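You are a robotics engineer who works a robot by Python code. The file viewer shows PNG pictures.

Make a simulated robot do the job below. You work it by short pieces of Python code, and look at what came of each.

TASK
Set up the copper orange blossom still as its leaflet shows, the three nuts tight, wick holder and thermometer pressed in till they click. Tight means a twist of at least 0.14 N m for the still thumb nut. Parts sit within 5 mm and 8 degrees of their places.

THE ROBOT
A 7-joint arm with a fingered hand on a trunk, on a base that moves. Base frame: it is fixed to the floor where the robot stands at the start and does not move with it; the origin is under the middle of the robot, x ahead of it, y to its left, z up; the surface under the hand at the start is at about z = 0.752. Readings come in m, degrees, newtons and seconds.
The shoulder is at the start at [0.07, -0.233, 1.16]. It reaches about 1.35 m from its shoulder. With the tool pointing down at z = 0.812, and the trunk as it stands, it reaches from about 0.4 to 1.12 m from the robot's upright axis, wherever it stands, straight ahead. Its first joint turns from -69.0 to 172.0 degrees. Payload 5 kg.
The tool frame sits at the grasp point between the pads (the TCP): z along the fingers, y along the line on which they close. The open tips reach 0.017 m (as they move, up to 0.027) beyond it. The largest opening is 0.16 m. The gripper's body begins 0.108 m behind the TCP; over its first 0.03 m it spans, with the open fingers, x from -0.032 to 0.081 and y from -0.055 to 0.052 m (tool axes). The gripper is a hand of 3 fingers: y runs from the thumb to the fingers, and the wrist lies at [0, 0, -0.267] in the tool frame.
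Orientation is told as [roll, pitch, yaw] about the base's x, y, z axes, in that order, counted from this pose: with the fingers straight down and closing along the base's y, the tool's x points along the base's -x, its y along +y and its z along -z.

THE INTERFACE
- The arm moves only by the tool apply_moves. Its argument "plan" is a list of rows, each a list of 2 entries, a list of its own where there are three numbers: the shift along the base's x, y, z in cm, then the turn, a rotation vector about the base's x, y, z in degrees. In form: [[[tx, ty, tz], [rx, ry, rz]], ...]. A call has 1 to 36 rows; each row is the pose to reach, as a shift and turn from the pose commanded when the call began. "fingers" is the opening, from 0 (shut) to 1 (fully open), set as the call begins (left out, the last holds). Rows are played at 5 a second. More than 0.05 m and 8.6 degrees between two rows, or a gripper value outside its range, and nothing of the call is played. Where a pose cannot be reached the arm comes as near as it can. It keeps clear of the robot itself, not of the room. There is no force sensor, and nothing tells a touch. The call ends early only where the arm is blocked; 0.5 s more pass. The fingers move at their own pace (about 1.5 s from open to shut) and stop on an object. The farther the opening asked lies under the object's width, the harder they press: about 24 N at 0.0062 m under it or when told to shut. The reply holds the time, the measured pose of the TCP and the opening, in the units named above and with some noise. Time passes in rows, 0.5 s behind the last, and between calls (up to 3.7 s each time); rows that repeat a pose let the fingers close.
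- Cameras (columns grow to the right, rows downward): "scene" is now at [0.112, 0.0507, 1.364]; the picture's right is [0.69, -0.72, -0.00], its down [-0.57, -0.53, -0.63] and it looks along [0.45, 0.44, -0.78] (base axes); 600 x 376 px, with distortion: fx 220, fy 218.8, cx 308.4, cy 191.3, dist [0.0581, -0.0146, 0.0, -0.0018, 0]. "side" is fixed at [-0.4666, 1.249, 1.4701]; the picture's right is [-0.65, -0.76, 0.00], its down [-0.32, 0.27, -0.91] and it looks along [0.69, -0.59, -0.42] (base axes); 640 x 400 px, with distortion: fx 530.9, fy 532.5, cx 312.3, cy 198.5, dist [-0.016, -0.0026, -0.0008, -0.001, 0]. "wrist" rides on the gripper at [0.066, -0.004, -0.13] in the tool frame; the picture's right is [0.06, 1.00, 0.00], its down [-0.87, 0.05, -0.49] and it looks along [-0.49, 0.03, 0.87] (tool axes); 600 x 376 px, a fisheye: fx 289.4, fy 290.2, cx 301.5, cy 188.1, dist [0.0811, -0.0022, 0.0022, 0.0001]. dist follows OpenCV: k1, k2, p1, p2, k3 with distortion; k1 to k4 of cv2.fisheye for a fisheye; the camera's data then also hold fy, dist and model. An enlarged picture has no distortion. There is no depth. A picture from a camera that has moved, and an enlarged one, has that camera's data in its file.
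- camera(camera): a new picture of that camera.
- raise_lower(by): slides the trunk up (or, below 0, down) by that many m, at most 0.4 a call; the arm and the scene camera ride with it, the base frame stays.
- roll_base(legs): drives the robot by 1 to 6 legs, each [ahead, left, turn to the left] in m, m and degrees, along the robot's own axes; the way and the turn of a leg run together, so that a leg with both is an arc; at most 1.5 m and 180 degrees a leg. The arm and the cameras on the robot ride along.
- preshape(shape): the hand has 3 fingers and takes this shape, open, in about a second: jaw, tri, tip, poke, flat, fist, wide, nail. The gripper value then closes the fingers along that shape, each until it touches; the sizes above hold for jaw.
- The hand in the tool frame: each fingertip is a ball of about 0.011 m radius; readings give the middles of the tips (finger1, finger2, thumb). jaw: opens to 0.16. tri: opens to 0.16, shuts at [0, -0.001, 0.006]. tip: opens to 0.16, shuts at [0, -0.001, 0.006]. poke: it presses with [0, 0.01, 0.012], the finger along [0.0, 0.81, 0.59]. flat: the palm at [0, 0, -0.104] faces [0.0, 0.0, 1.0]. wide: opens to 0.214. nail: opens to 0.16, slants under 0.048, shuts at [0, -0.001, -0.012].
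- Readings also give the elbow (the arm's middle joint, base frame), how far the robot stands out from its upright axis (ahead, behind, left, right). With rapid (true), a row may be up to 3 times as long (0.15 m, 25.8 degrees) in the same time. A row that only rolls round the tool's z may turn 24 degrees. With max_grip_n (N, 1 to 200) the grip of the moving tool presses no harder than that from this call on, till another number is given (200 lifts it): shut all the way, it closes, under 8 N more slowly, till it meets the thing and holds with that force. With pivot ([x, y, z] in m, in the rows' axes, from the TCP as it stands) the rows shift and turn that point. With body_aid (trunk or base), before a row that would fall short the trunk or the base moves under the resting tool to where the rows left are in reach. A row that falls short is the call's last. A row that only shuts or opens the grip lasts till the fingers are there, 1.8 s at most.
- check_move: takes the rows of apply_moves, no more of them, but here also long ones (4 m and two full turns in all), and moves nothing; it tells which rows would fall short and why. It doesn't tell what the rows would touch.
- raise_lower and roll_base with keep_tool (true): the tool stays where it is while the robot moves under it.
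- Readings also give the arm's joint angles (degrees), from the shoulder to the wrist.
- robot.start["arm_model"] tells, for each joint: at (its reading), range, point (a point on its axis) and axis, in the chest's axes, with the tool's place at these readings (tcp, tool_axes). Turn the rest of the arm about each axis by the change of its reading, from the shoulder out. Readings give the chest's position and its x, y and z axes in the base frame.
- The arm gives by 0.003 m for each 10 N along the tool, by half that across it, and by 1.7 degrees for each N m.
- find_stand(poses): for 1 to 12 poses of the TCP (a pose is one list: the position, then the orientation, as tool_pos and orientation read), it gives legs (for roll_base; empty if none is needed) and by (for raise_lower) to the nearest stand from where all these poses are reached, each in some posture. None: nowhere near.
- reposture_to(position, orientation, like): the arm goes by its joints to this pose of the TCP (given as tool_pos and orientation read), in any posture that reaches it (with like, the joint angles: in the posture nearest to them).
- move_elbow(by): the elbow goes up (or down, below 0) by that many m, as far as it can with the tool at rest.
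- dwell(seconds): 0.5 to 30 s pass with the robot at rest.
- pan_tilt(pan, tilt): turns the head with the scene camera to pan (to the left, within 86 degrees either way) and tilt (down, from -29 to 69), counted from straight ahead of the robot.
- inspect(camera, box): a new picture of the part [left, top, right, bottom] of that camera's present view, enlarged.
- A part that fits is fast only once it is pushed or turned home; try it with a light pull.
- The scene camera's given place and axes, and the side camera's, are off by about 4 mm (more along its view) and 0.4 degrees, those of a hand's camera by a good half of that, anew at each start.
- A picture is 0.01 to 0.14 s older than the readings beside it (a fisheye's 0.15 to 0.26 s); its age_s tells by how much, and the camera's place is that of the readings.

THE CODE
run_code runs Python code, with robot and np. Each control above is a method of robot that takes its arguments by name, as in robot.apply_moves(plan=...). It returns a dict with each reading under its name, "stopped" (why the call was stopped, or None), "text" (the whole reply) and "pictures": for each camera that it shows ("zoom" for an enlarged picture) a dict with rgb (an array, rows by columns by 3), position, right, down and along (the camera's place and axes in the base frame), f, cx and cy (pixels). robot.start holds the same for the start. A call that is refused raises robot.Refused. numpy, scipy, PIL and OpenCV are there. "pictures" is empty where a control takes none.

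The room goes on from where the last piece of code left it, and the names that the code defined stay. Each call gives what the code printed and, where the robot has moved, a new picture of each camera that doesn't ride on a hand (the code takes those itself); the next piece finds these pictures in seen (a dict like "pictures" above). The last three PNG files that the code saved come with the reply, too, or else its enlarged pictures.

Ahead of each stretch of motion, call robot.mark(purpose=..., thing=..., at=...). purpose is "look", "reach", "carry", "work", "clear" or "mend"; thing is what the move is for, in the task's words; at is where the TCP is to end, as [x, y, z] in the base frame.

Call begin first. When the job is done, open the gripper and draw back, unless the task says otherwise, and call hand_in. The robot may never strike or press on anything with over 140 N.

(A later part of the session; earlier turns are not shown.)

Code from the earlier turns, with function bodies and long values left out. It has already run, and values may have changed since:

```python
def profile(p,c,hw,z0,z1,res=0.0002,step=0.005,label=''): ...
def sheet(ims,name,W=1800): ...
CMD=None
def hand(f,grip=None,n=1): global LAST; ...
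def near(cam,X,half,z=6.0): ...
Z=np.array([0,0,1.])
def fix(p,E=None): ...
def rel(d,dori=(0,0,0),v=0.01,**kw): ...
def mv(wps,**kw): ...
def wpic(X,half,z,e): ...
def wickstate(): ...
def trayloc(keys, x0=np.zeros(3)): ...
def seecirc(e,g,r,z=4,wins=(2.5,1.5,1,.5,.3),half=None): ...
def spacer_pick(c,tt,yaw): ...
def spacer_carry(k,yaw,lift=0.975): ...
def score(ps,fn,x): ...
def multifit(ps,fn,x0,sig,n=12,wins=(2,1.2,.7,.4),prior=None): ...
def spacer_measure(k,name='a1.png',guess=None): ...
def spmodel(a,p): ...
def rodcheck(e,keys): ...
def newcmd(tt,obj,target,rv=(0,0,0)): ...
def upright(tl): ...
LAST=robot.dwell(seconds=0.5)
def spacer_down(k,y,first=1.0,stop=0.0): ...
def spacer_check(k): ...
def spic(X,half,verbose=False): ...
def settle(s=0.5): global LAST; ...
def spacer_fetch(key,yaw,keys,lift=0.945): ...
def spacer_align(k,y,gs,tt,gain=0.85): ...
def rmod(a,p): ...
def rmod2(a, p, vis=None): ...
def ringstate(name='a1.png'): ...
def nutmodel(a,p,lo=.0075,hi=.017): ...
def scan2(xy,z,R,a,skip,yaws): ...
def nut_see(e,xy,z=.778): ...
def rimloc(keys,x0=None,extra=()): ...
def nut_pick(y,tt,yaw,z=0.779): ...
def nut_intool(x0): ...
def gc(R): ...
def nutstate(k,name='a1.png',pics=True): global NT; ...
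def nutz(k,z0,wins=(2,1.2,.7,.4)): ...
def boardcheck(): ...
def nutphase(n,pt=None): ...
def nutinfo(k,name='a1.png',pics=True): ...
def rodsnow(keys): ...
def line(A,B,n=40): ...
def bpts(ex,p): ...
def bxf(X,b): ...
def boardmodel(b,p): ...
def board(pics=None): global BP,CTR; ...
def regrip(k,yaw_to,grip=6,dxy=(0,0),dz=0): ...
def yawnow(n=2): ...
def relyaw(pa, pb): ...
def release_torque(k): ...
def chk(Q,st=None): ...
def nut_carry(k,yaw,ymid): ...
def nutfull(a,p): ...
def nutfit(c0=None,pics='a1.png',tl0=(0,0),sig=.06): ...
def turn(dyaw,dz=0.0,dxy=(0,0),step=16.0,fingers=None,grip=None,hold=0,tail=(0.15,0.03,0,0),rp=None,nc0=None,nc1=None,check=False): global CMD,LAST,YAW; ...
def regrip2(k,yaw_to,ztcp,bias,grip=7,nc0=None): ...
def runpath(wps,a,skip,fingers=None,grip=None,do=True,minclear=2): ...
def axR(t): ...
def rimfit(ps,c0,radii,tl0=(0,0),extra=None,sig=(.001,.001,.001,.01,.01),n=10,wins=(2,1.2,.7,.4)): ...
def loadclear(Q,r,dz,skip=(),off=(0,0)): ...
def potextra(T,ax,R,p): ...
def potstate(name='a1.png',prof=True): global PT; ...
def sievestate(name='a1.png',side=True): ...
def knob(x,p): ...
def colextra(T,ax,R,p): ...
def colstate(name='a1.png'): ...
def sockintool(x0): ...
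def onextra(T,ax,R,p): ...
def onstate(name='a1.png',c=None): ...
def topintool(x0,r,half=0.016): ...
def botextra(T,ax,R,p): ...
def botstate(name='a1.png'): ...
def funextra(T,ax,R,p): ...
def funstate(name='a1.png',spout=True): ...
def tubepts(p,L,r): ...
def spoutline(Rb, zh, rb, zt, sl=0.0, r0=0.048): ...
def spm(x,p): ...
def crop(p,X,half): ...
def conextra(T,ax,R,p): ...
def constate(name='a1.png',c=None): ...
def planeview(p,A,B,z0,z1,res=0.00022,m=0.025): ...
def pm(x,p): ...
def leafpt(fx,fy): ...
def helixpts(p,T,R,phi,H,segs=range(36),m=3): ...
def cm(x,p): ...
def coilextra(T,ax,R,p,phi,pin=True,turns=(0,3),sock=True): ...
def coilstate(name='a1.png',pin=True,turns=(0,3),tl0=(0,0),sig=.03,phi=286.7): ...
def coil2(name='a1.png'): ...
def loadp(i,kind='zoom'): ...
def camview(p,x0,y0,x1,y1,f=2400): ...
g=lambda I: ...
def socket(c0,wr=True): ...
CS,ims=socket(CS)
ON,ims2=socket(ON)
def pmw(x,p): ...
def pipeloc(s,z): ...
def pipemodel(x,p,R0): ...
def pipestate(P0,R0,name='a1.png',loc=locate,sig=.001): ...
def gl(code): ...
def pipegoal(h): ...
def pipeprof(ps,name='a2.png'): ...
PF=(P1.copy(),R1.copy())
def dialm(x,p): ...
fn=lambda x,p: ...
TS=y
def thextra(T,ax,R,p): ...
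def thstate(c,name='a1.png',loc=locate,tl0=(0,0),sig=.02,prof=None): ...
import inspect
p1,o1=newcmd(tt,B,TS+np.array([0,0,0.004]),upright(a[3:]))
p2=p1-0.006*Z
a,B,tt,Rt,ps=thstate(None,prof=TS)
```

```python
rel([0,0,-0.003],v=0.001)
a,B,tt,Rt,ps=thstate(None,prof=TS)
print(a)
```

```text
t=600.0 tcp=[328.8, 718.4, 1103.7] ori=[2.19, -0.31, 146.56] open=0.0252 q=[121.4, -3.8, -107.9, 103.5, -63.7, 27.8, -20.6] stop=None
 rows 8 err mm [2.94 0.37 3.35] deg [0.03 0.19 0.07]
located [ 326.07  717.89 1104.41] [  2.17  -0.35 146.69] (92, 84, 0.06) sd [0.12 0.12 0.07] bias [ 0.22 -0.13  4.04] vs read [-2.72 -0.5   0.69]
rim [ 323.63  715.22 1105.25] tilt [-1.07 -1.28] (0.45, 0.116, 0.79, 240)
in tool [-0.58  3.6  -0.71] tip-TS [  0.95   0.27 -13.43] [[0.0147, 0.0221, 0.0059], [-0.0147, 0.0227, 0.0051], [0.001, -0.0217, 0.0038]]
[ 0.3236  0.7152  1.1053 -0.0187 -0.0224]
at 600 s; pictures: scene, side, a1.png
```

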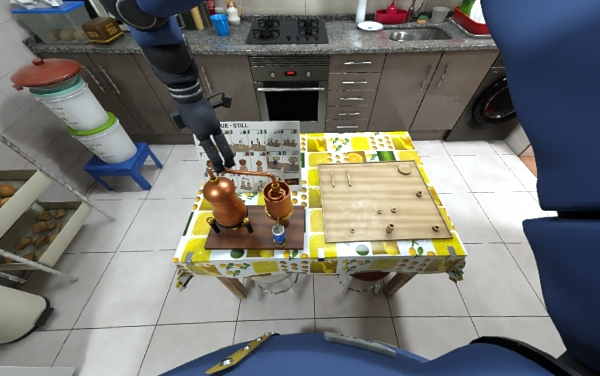

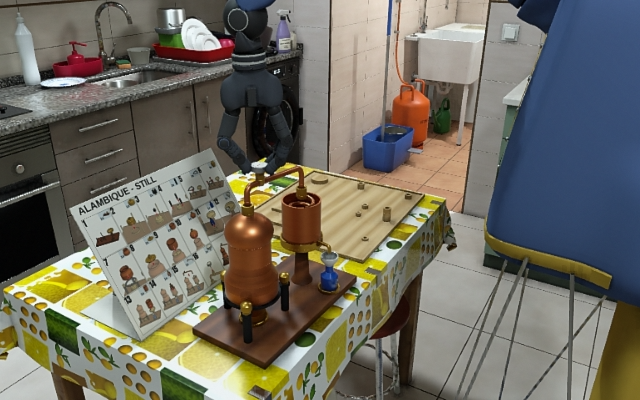

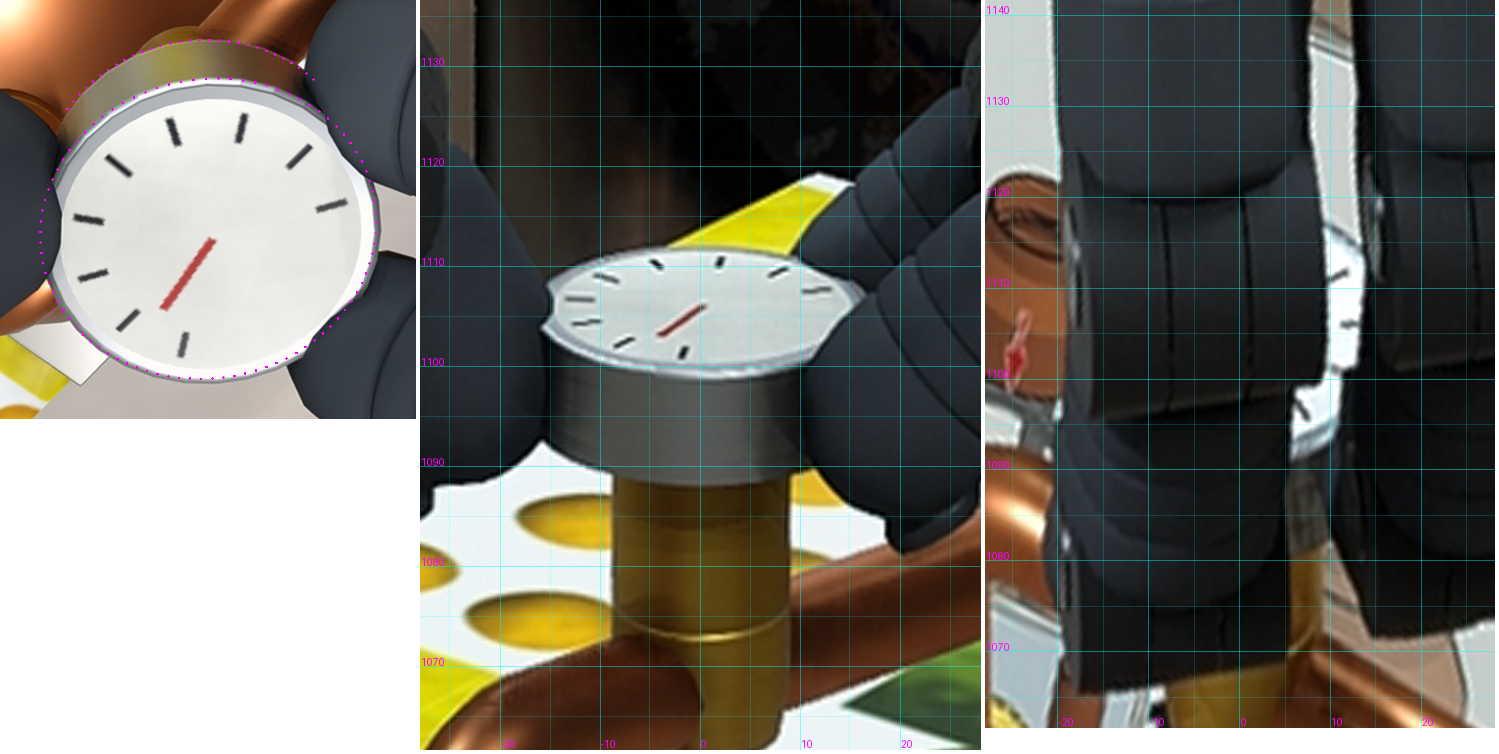

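```python
rel([-0.0002,0,-0.002],v=0.001)
a,B,tt,Rt,ps=thstate(None,prof=TS)
print(a)
```

```text
t=601.5 tcp=[329.1, 718.3, 1103.4] ori=[2.13, -0.35, 146.57] open=0.0252 q=[121.3, -3.7, -108.0, 103.5, -63.7, 27.7, -20.6] stop=None
 rows 7 err mm [3.43 0.31 4.98] deg [-0.03  0.15  0.08]
located [ 326.34  717.8  1104.03] [  2.11  -0.39 146.7 ] (89, 82, 0.07) sd [0.13 0.12 0.08] bias [ 0.7  -0.22  5.66] vs read [-2.73 -0.53  0.68]
rim [ 323.92  715.2  1105.27] tilt [-0.85 -1.2 ] (0.45, 0.114, 0.76, 235)
in tool [-0.61  3.54 -1.1 ] tip-TS [  1.14   0.22 -13.42] [[0.0147, 0.0221, 0.0059], [-0.0147, 0.0227, 0.0051], [0.001, -0.0217, 0.0038]]
[ 0.3239  0.7152  1.1053 -0.0148 -0.021 ]
at 602 s; pictures: scene, side, a1.png
```

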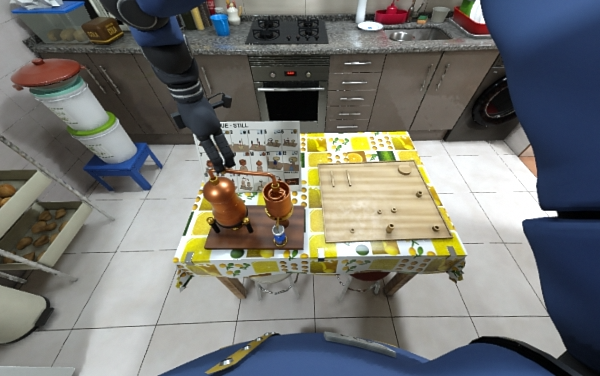

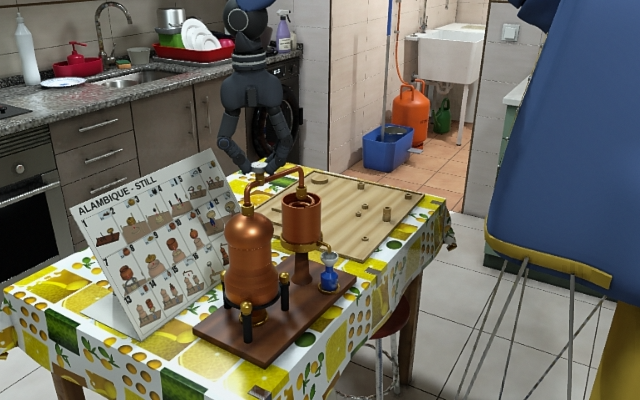

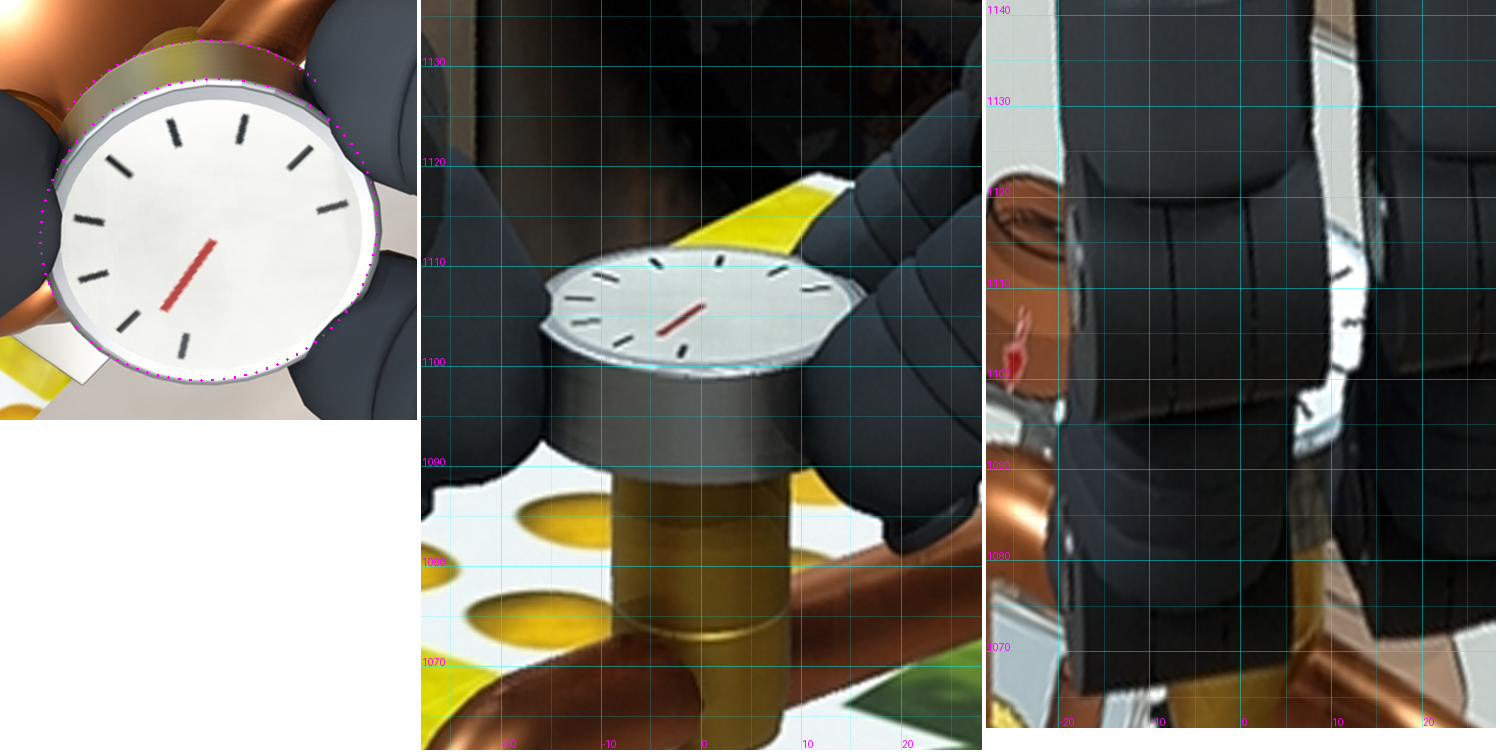

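```python
import os,glob
fs=sorted(glob.glob('*.png'),key=os.path.getmtime)
print(len(fs));print([f for f in fs if not f[0].isdigit()][:120])
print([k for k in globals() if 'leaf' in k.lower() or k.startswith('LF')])
```

```text
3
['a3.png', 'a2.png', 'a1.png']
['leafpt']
at 602 s; pictures: none, as the robot has not moved
```

```python
r=robot.inspect(camera='scene',box=[255,140,305,190])
from PIL import Image
i1=Image.fromarray(r['pictures']['zoom']['rgb'])
r=robot.inspect(camera='side',box=[150,210,240,310])
i2=Image.fromarray(r['pictures']['zoom']['rgb'])
print(i1.size,i2.size)
sheet([i1,i2],'a2.png',W=2000)
```

```text
(600, 377) (640, 397)
at 602 s; pictures: a2.png
```

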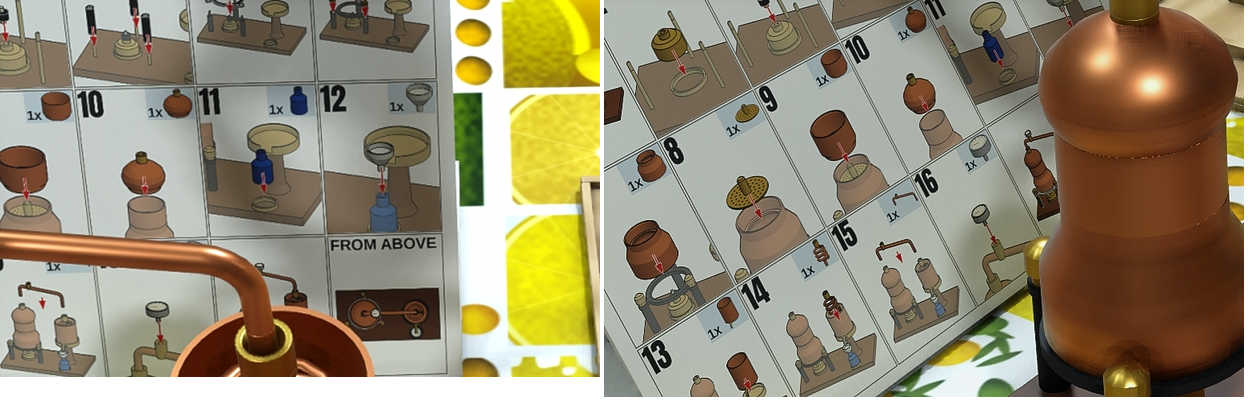

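```python
rel([-0.0005,0,-0.0025],v=0.0012,grip=30)
a,B,tt,Rt,ps=thstate(None,prof=TS)
print(a)
```

```text
t=603.0 tcp=[327.5, 719.8, 1103.6] ori=[2.16, -0.33, 146.51] open=0.0261 q=[121.2, -3.8, -108.0, 103.4, -63.7, 27.6, -20.5] stop=None
 rows 7 err mm [2.35 1.79 7.77] deg [0.01 0.17 0.02]
located [ 325.77  717.96 1103.54] [  2.11  -0.34 146.65] (95, 88, 0.06) sd [0.12 0.12 0.07] bias [ 0.62 -0.06  7.67] vs read [-1.73 -1.85 -0.1 ]
rim [ 323.19  715.18 1105.27] tilt [-1.18 -1.36] (0.44, 0.128, 0.77, 236)
in tool [-0.63  3.8  -1.58] tip-TS [  0.56   0.27 -13.42] [[0.0152, 0.0224, 0.005], [-0.0147, 0.0227, 0.0051], [0.001, -0.0217, 0.0038]]
[ 0.3232  0.7152  1.1053 -0.0205 -0.0238]
at 603 s; pictures: scene, side, a1.png
```

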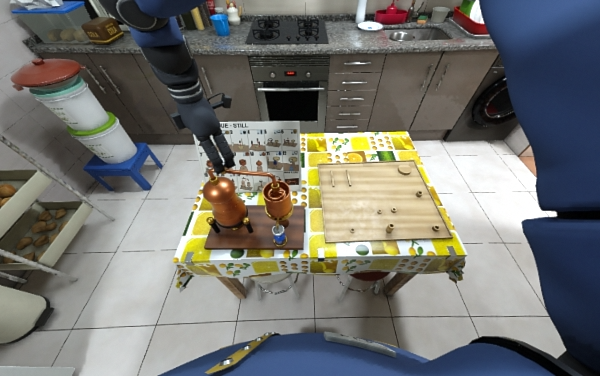

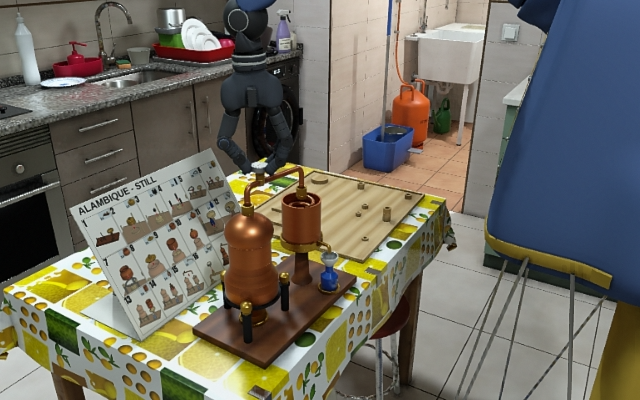

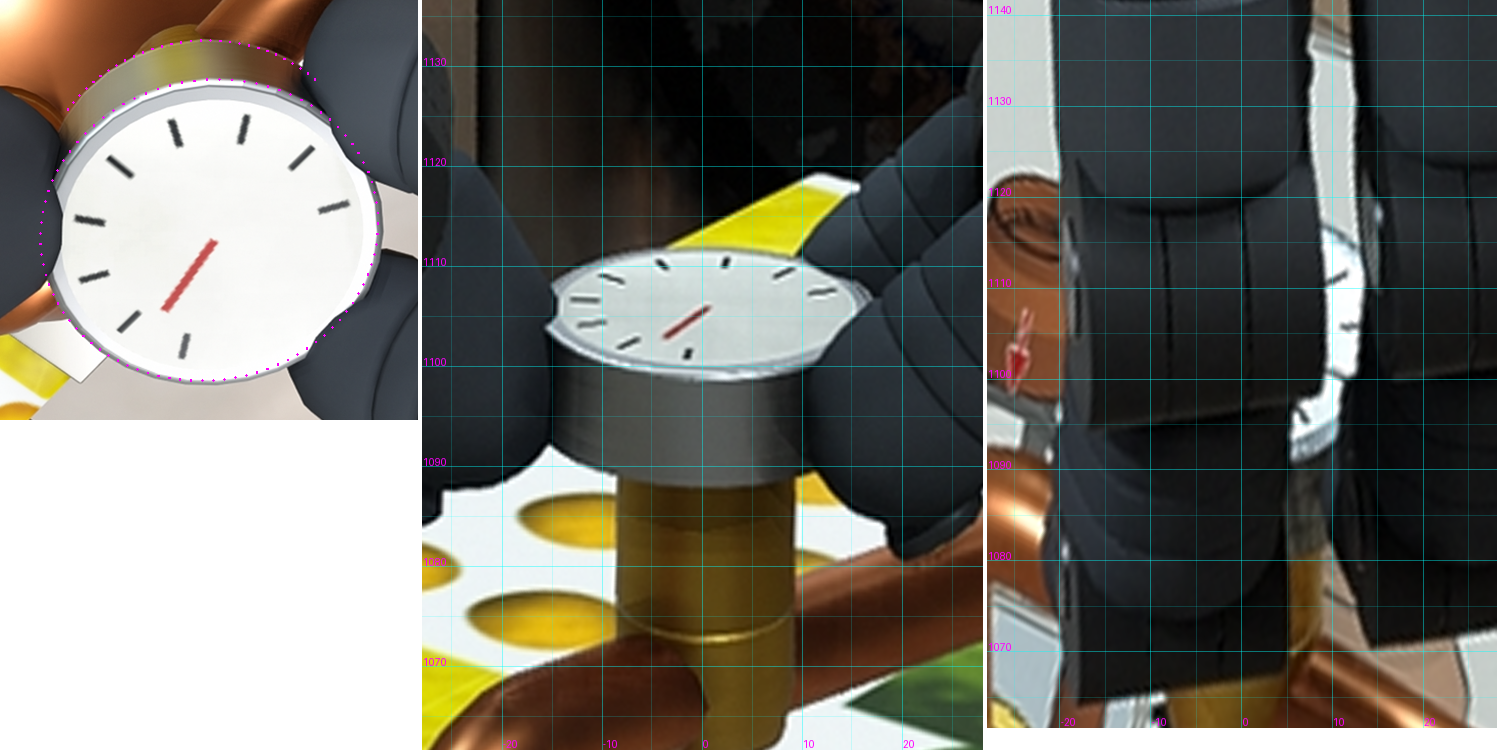

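```python
robot.mark(purpose='work',thing='thermometer',at=[0.3254,0.718,1.1068])
prev=profile(ps[1],TS,0.028,TS[2]-.03,TS[2]+.045,res=0.0001)
rel([0.0005,0,0.0108],v=0.002)
a,B,tt,Rt,ps=thstate(None,prof=TS)
print(a)
now=profile(ps[1],TS,0.028,TS[2]-.03,TS[2]+.045,res=0.0001)
sheet([prev,now],'a2.png',W=2000)
```

```text
t=605.1 tcp=[327.6, 718.2, 1105.5] ori=[2.07, -0.27, 146.57] open=0.0257 q=[121.9, -3.8, -108.1, 103.7, -63.3, 28.0, -20.3] stop=None
 rows 10 err mm [ 1.96  0.14 -1.22] deg [-0.09  0.23  0.08]
located [ 325.62  717.58 1105.69] [  2.14  -0.27 146.67] (96, 87, 0.05) sd [0.12 0.12 0.07] bias [-0.03 -0.44 -0.98] vs read [-1.98 -0.58  0.24]
rim [ 322.89  714.7  1106.1 ] tilt [-1.73 -1.83] (0.45, 0.109, 0.81, 239)
in tool [-0.7   3.92 -0.26] tip-TS [  0.52   0.   -12.57] [[0.0145, 0.0222, 0.0062], [-0.0152, 0.0235, 0.0061], [0.001, -0.0217, 0.0038]]
[ 0.3229  0.7147  1.1061 -0.0302 -0.0319]
at 605 s; pictures: scene, side, a1.png, a2.png
```

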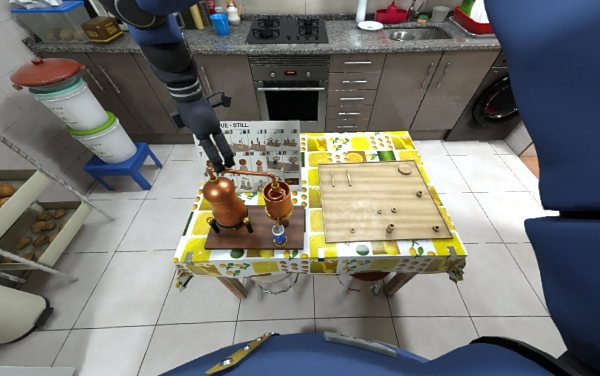

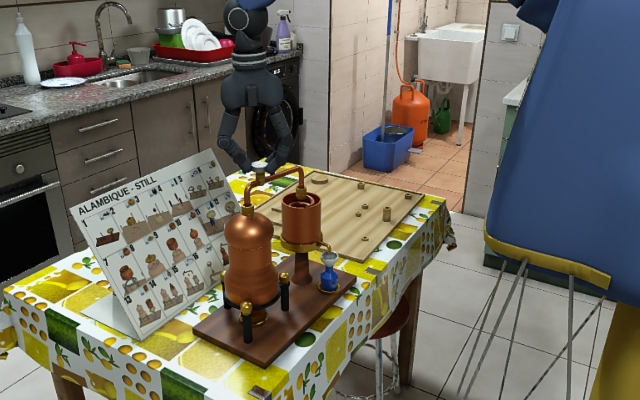

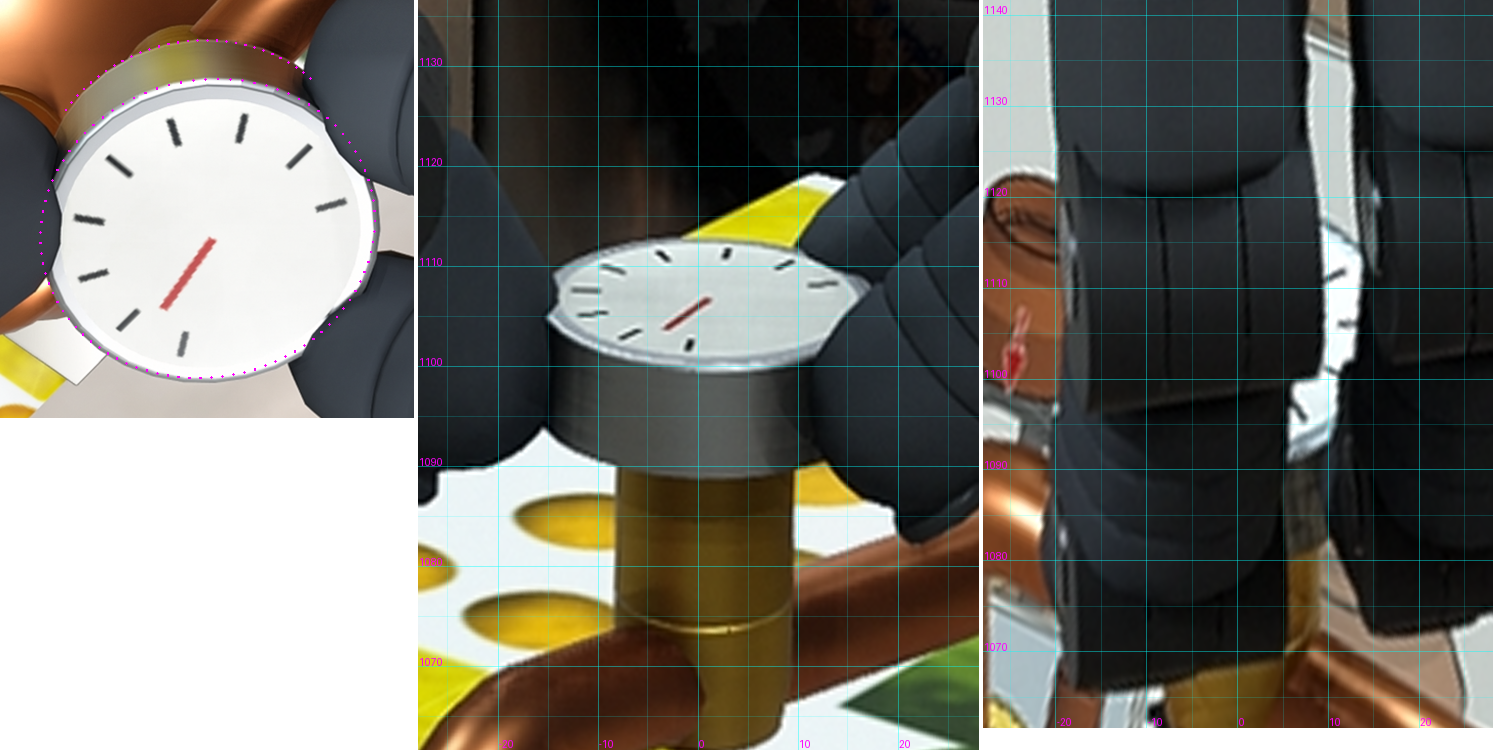

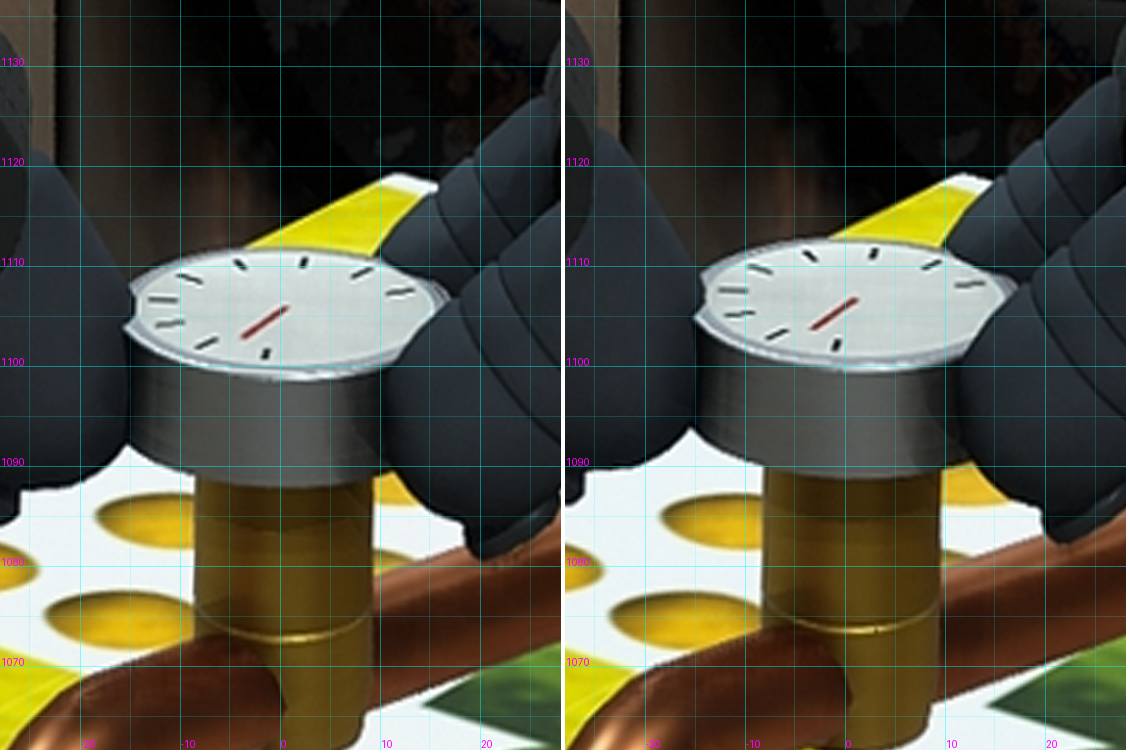

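```python
robot.mark(purpose='work',thing='thermometer',at=[0.3257,0.718,1.1045])
rel([0,0.0002,-0.0042],v=0.0015)
a,B,tt,Rt,ps=thstate(None,prof=TS)
print(a)
```

```text
t=606.6 tcp=[327.4, 719.1, 1104.5] ori=[2.23, -0.26, 146.56] open=0.0254 q=[121.7, -3.8, -108.2, 103.5, -63.3, 28.0, -20.4] stop=None
 rows 7 err mm [1.78 0.93 2.  ] deg [0.07 0.24 0.07]
located [ 325.93  718.16 1104.37] [  2.16  -0.3  146.67] (94, 86, 0.05) sd [0.12 0.11 0.07] bias [ 0.28 -0.06  1.9 ] vs read [-1.49 -0.99 -0.1 ]
rim [ 323.18  715.21 1105.31] tilt [-1.53 -1.54] (0.45, 0.108, 0.79, 235)
in tool [-0.68  4.01 -0.79] tip-TS [  0.72   0.38 -13.36] [[0.0145, 0.0222, 0.0062], [-0.0151, 0.0237, 0.0045], [0.001, -0.0217, 0.0038]]
[ 0.3232  0.7152  1.1053 -0.0268 -0.0269]
at 607 s; pictures: scene, side, a1.png
```

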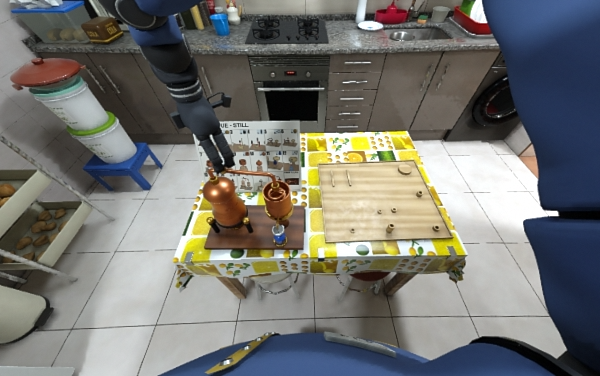

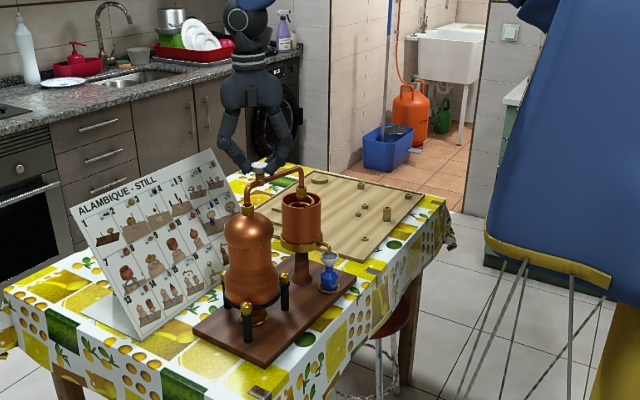

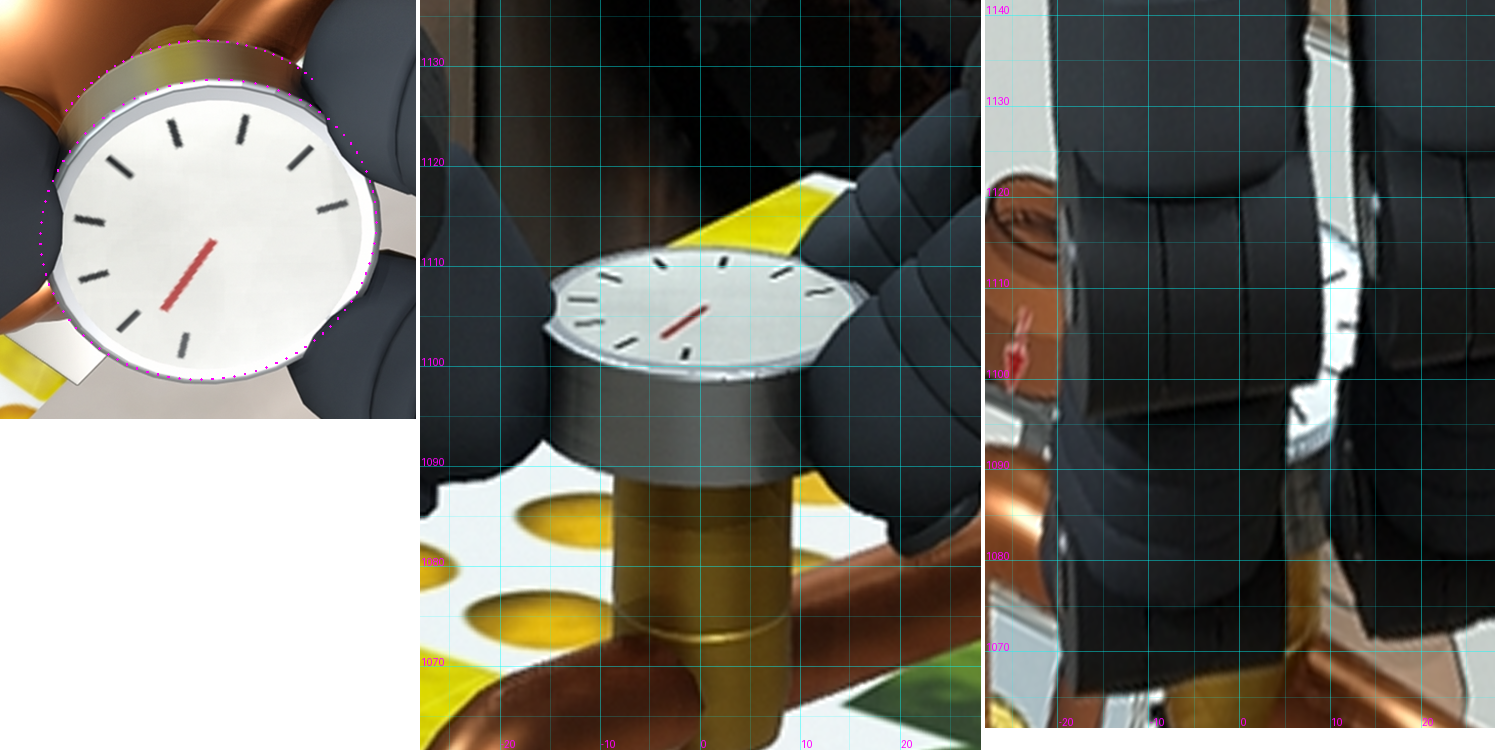

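```python
p0=CMD[0].copy();o0=CMD[1].copy()
pe=p0+np.array([-0.01,-0.05,0.13])
wps=[(p0+0.05*Z,o0,0.015,0.02),(pe,o0,0.025)]
Q=mv(wps,check=True)
print((Q[:,:3]*1000).round(1))
```

```text
12 every row is in reach
fingertips at the last pose, as now bent (base frame): [[0.317, 0.642, 1.226], [0.291, 0.657, 1.228], [0.329, 0.687, 1.227]]
[[ 325.6  718.2 1114. ]
 [ 325.6  718.2 1128.8]
 [ 325.4  717.2 1144.5]
 [ 324.2  710.9 1163.6]
 [ 321.7  698.3 1184.3]
 [ 319.1  685.4 1205. ]
 [ 316.7  673.6 1223.9]
 [ 315.8  668.8 1231.6]
 [ 315.7  668.3 1232.3]
 [ 315.7  668.2 1232.4]
 [ 315.6  668.2 1232.5]
 [ 315.6  668.2 1232.5]]
at 607 s; pictures: scene, side
```

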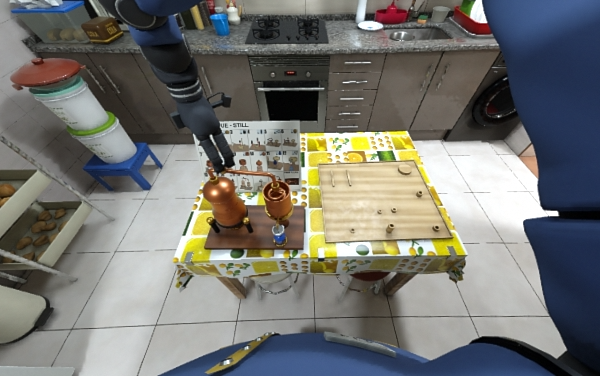

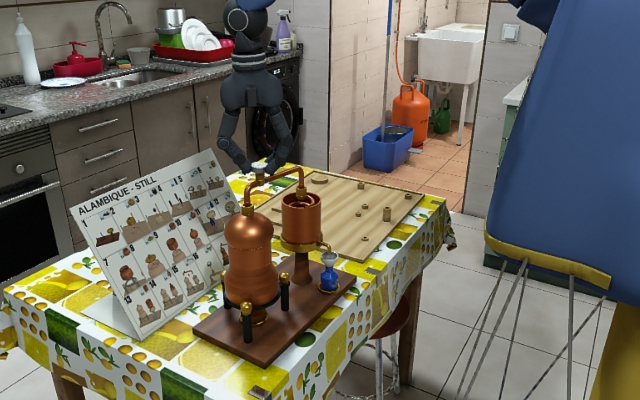

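```python
robot.mark(purpose='clear',thing='thermometer',at=[float(x) for x in pe])
t,o=hand(0.34)
if LAST['opening']>0.045 if 'opening' in LAST else True:
    mv(wps)
print(LAST['text'][:600])
r=robot.camera(camera='wrist');Image.fromarray(r['pictures']['wrist']['rgb']).save('a1.png')
r=robot.inspect(camera='side',box=[170,140,370,380]);Image.fromarray(r['pictures']['zoom']['rgb']).save('a2.png')
```

```text
t=607.8 tcp=[327.3, 719.2, 1101.4] ori=[2.13, -0.19, 146.61] open=0.0558 q=[121.6, -3.8, -108.2, 103.8, -63.3, 27.7, -20.2] stop=None
 tips [[15.2, 38.5, 6.6], [-15.3, 37.3, 5.4], [-0.3, -39.0, 4.7]]
t=610.3 tcp=[317.0, 668.8, 1231.3] ori=[2.1, -0.29, 146.56] open=0.0558 q=[130.6, 2.6, -102.4, 107.6, -67.4, 37.2, -21.2] stop=None
 rows 12 err mm [ 1.37  0.62 -1.18] deg [-0.06  0.2   0.07]
time: 610.3
tool_pos: [0.3151, 0.6681, 1.2309]
orientation: [2.0, -0.1, 146.4]
opening: 0.0558
shape: jaw
fingertips: [[0.0152, 0.0385, 0.0066], [-0.0152, 0.0389, 0.0051], [-0.0003, -0.039, 0.0047]]
joint angles: [130.6, 2.6, -102.4, 107.6, -67.4, 37.2, -21.2]
elbow: [0.3968, 0.2551, 1.6917]
joints allow a turn about the tool's z of: [190.0, -160.0]
trunk travel left (down, up): [-0.723, 0.217]
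robot x, y, heading: [-0.1516, 0.3115, 17.7]
stands out: [0.633, 0.28, 0.28, 0.314]
chest position: [-0.1465, 0.3133, 1.3326]
chest axes: [[0.9521, 0.3059, -0.004], [-0.3059, 0.9521, 0.0012], [0.0042, 0
at 610 s; pictures: scene, side, a1.png, a2.png
```

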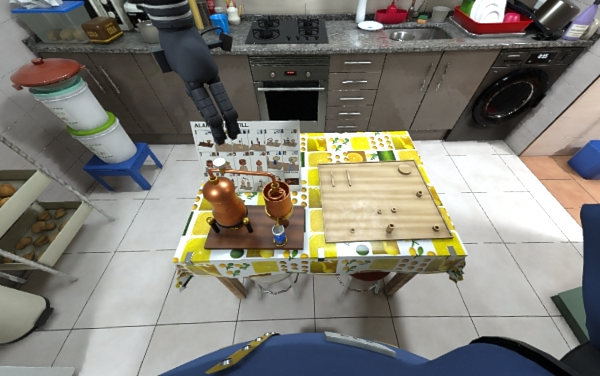

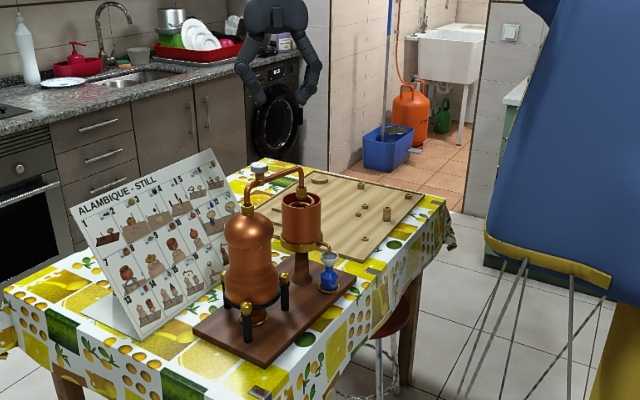

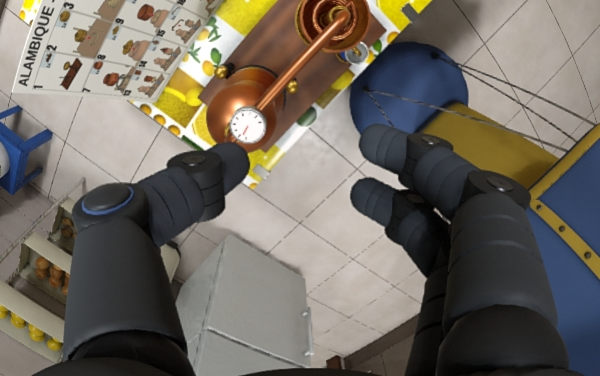

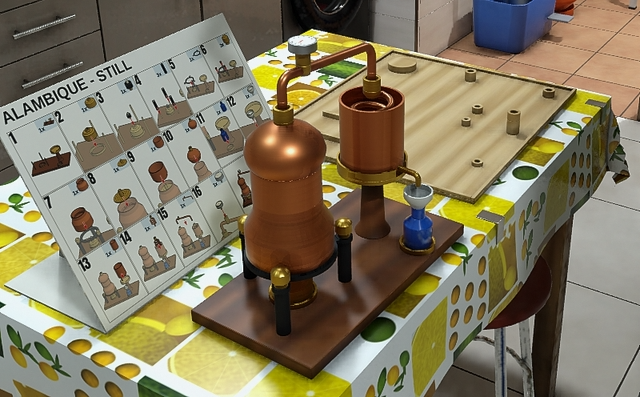

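```python
def zs(box,cam='side'): return Image.fromarray(robot.inspect(camera=cam,box=box)['pictures']['zoom']['rgb'])
sheet([zs([230,150,330,215]),zs([265,190,365,300]),zs([205,265,305,350])],'a1.png',W=2000)
sheet([zs([195,150,305,255],'scene'),zs([310,155,460,250],'scene'),zs([200,0,400,170],'wrist')],'a2.png',W=2000)
pS=fix(near('side',TS,0.04))
pO=fix(near('side',ON,0.04));pC=fix(near('side',CS,0.04))
sheet([profile(pS,TS,0.028,TS[2]-.03,TS[2]+.03,res=0.0001),profile(pO,ON,0.028,ON[2]-.03,ON[2]+.03,res=0.0001),profile(pC,CS,0.028,CS[2]-.03,CS[2]+.03,res=0.0001)],'a3.png',W=2000)
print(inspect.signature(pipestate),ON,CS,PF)
```

```text
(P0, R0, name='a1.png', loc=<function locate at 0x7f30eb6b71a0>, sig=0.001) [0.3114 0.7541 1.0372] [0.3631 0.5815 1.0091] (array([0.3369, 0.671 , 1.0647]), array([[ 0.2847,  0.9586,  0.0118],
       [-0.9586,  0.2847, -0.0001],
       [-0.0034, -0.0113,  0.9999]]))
at 610 s; pictures: a1.png, a2.png, a3.png
```

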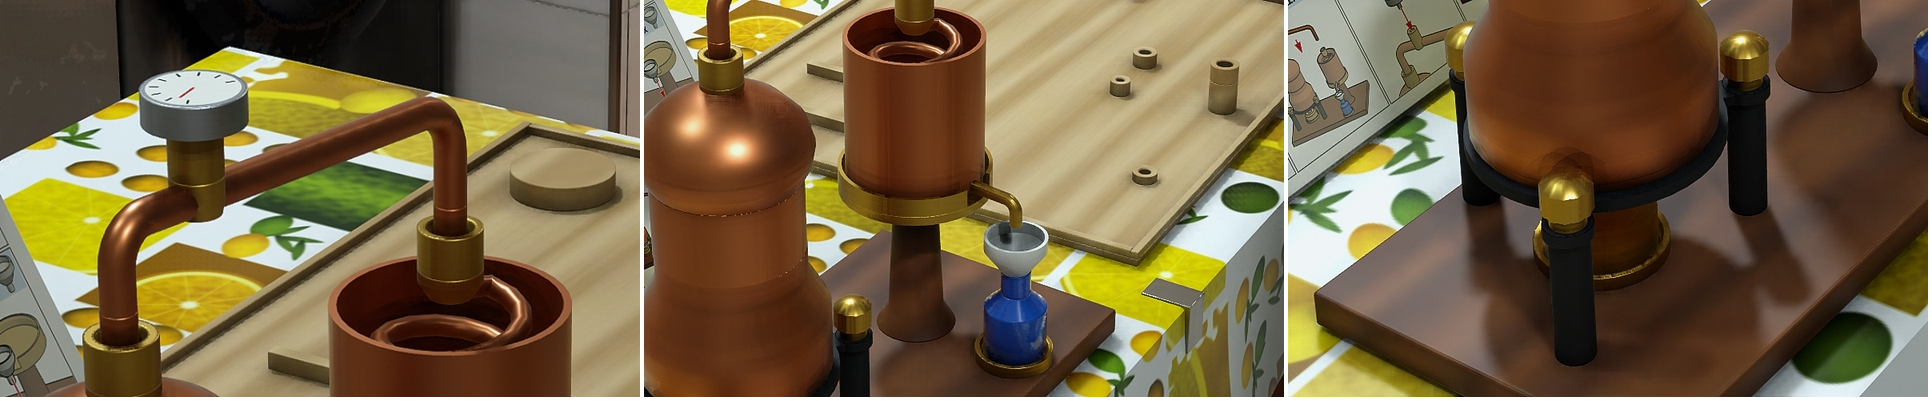

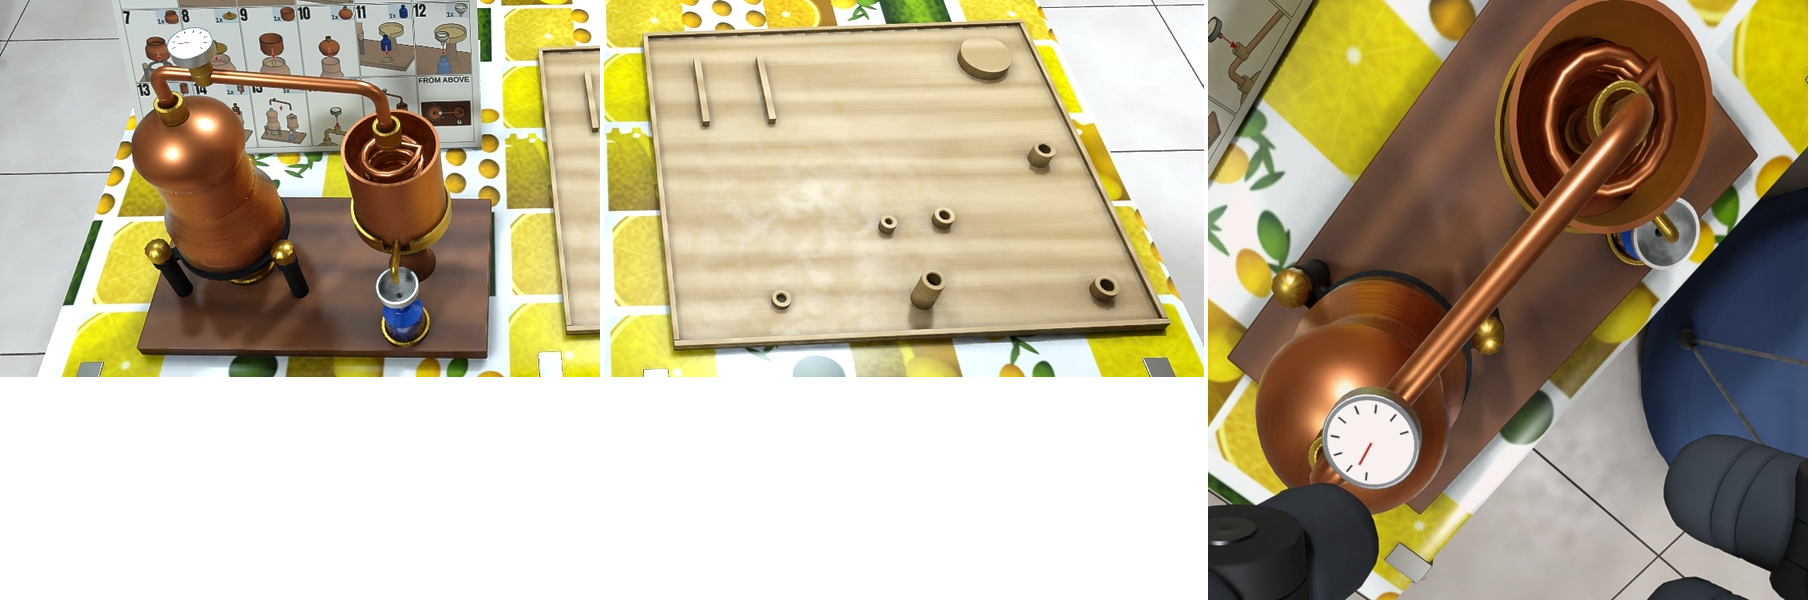

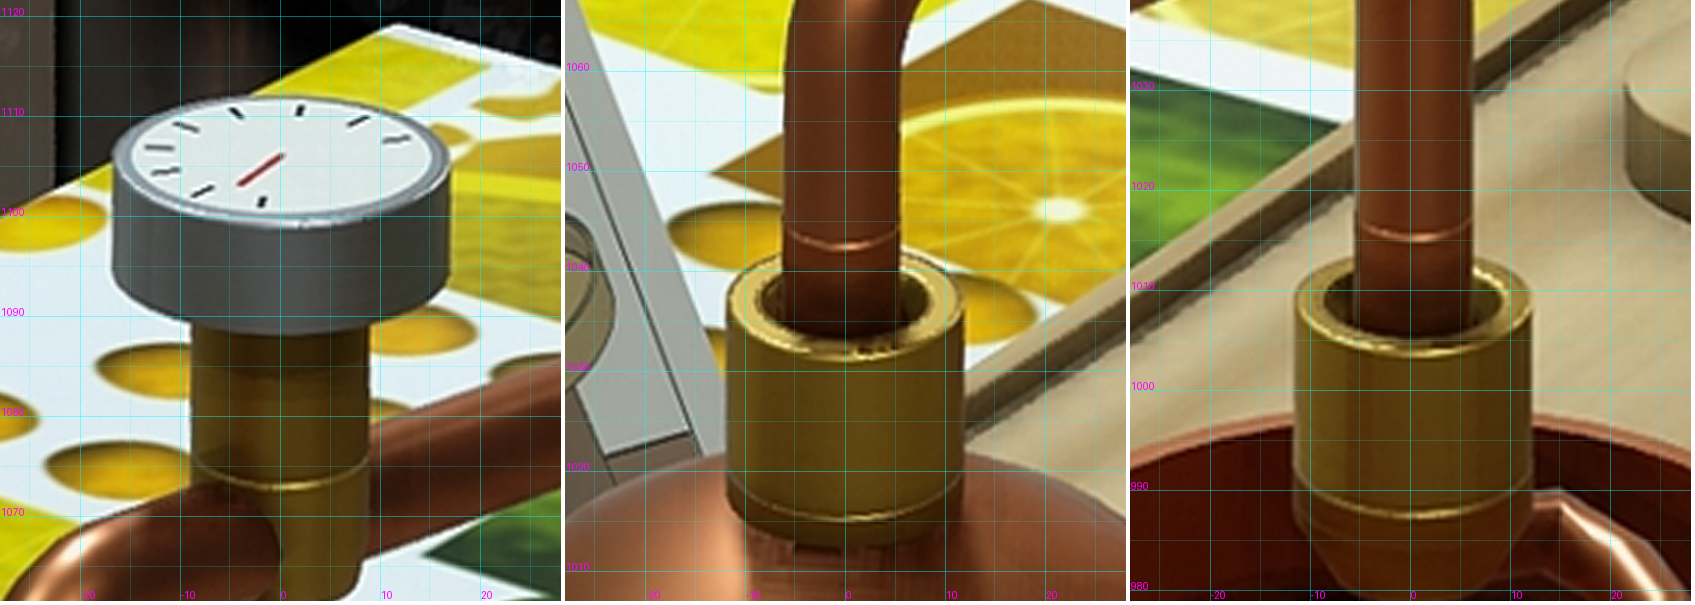

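Request:
hand_in()

```text
Handed in.
```

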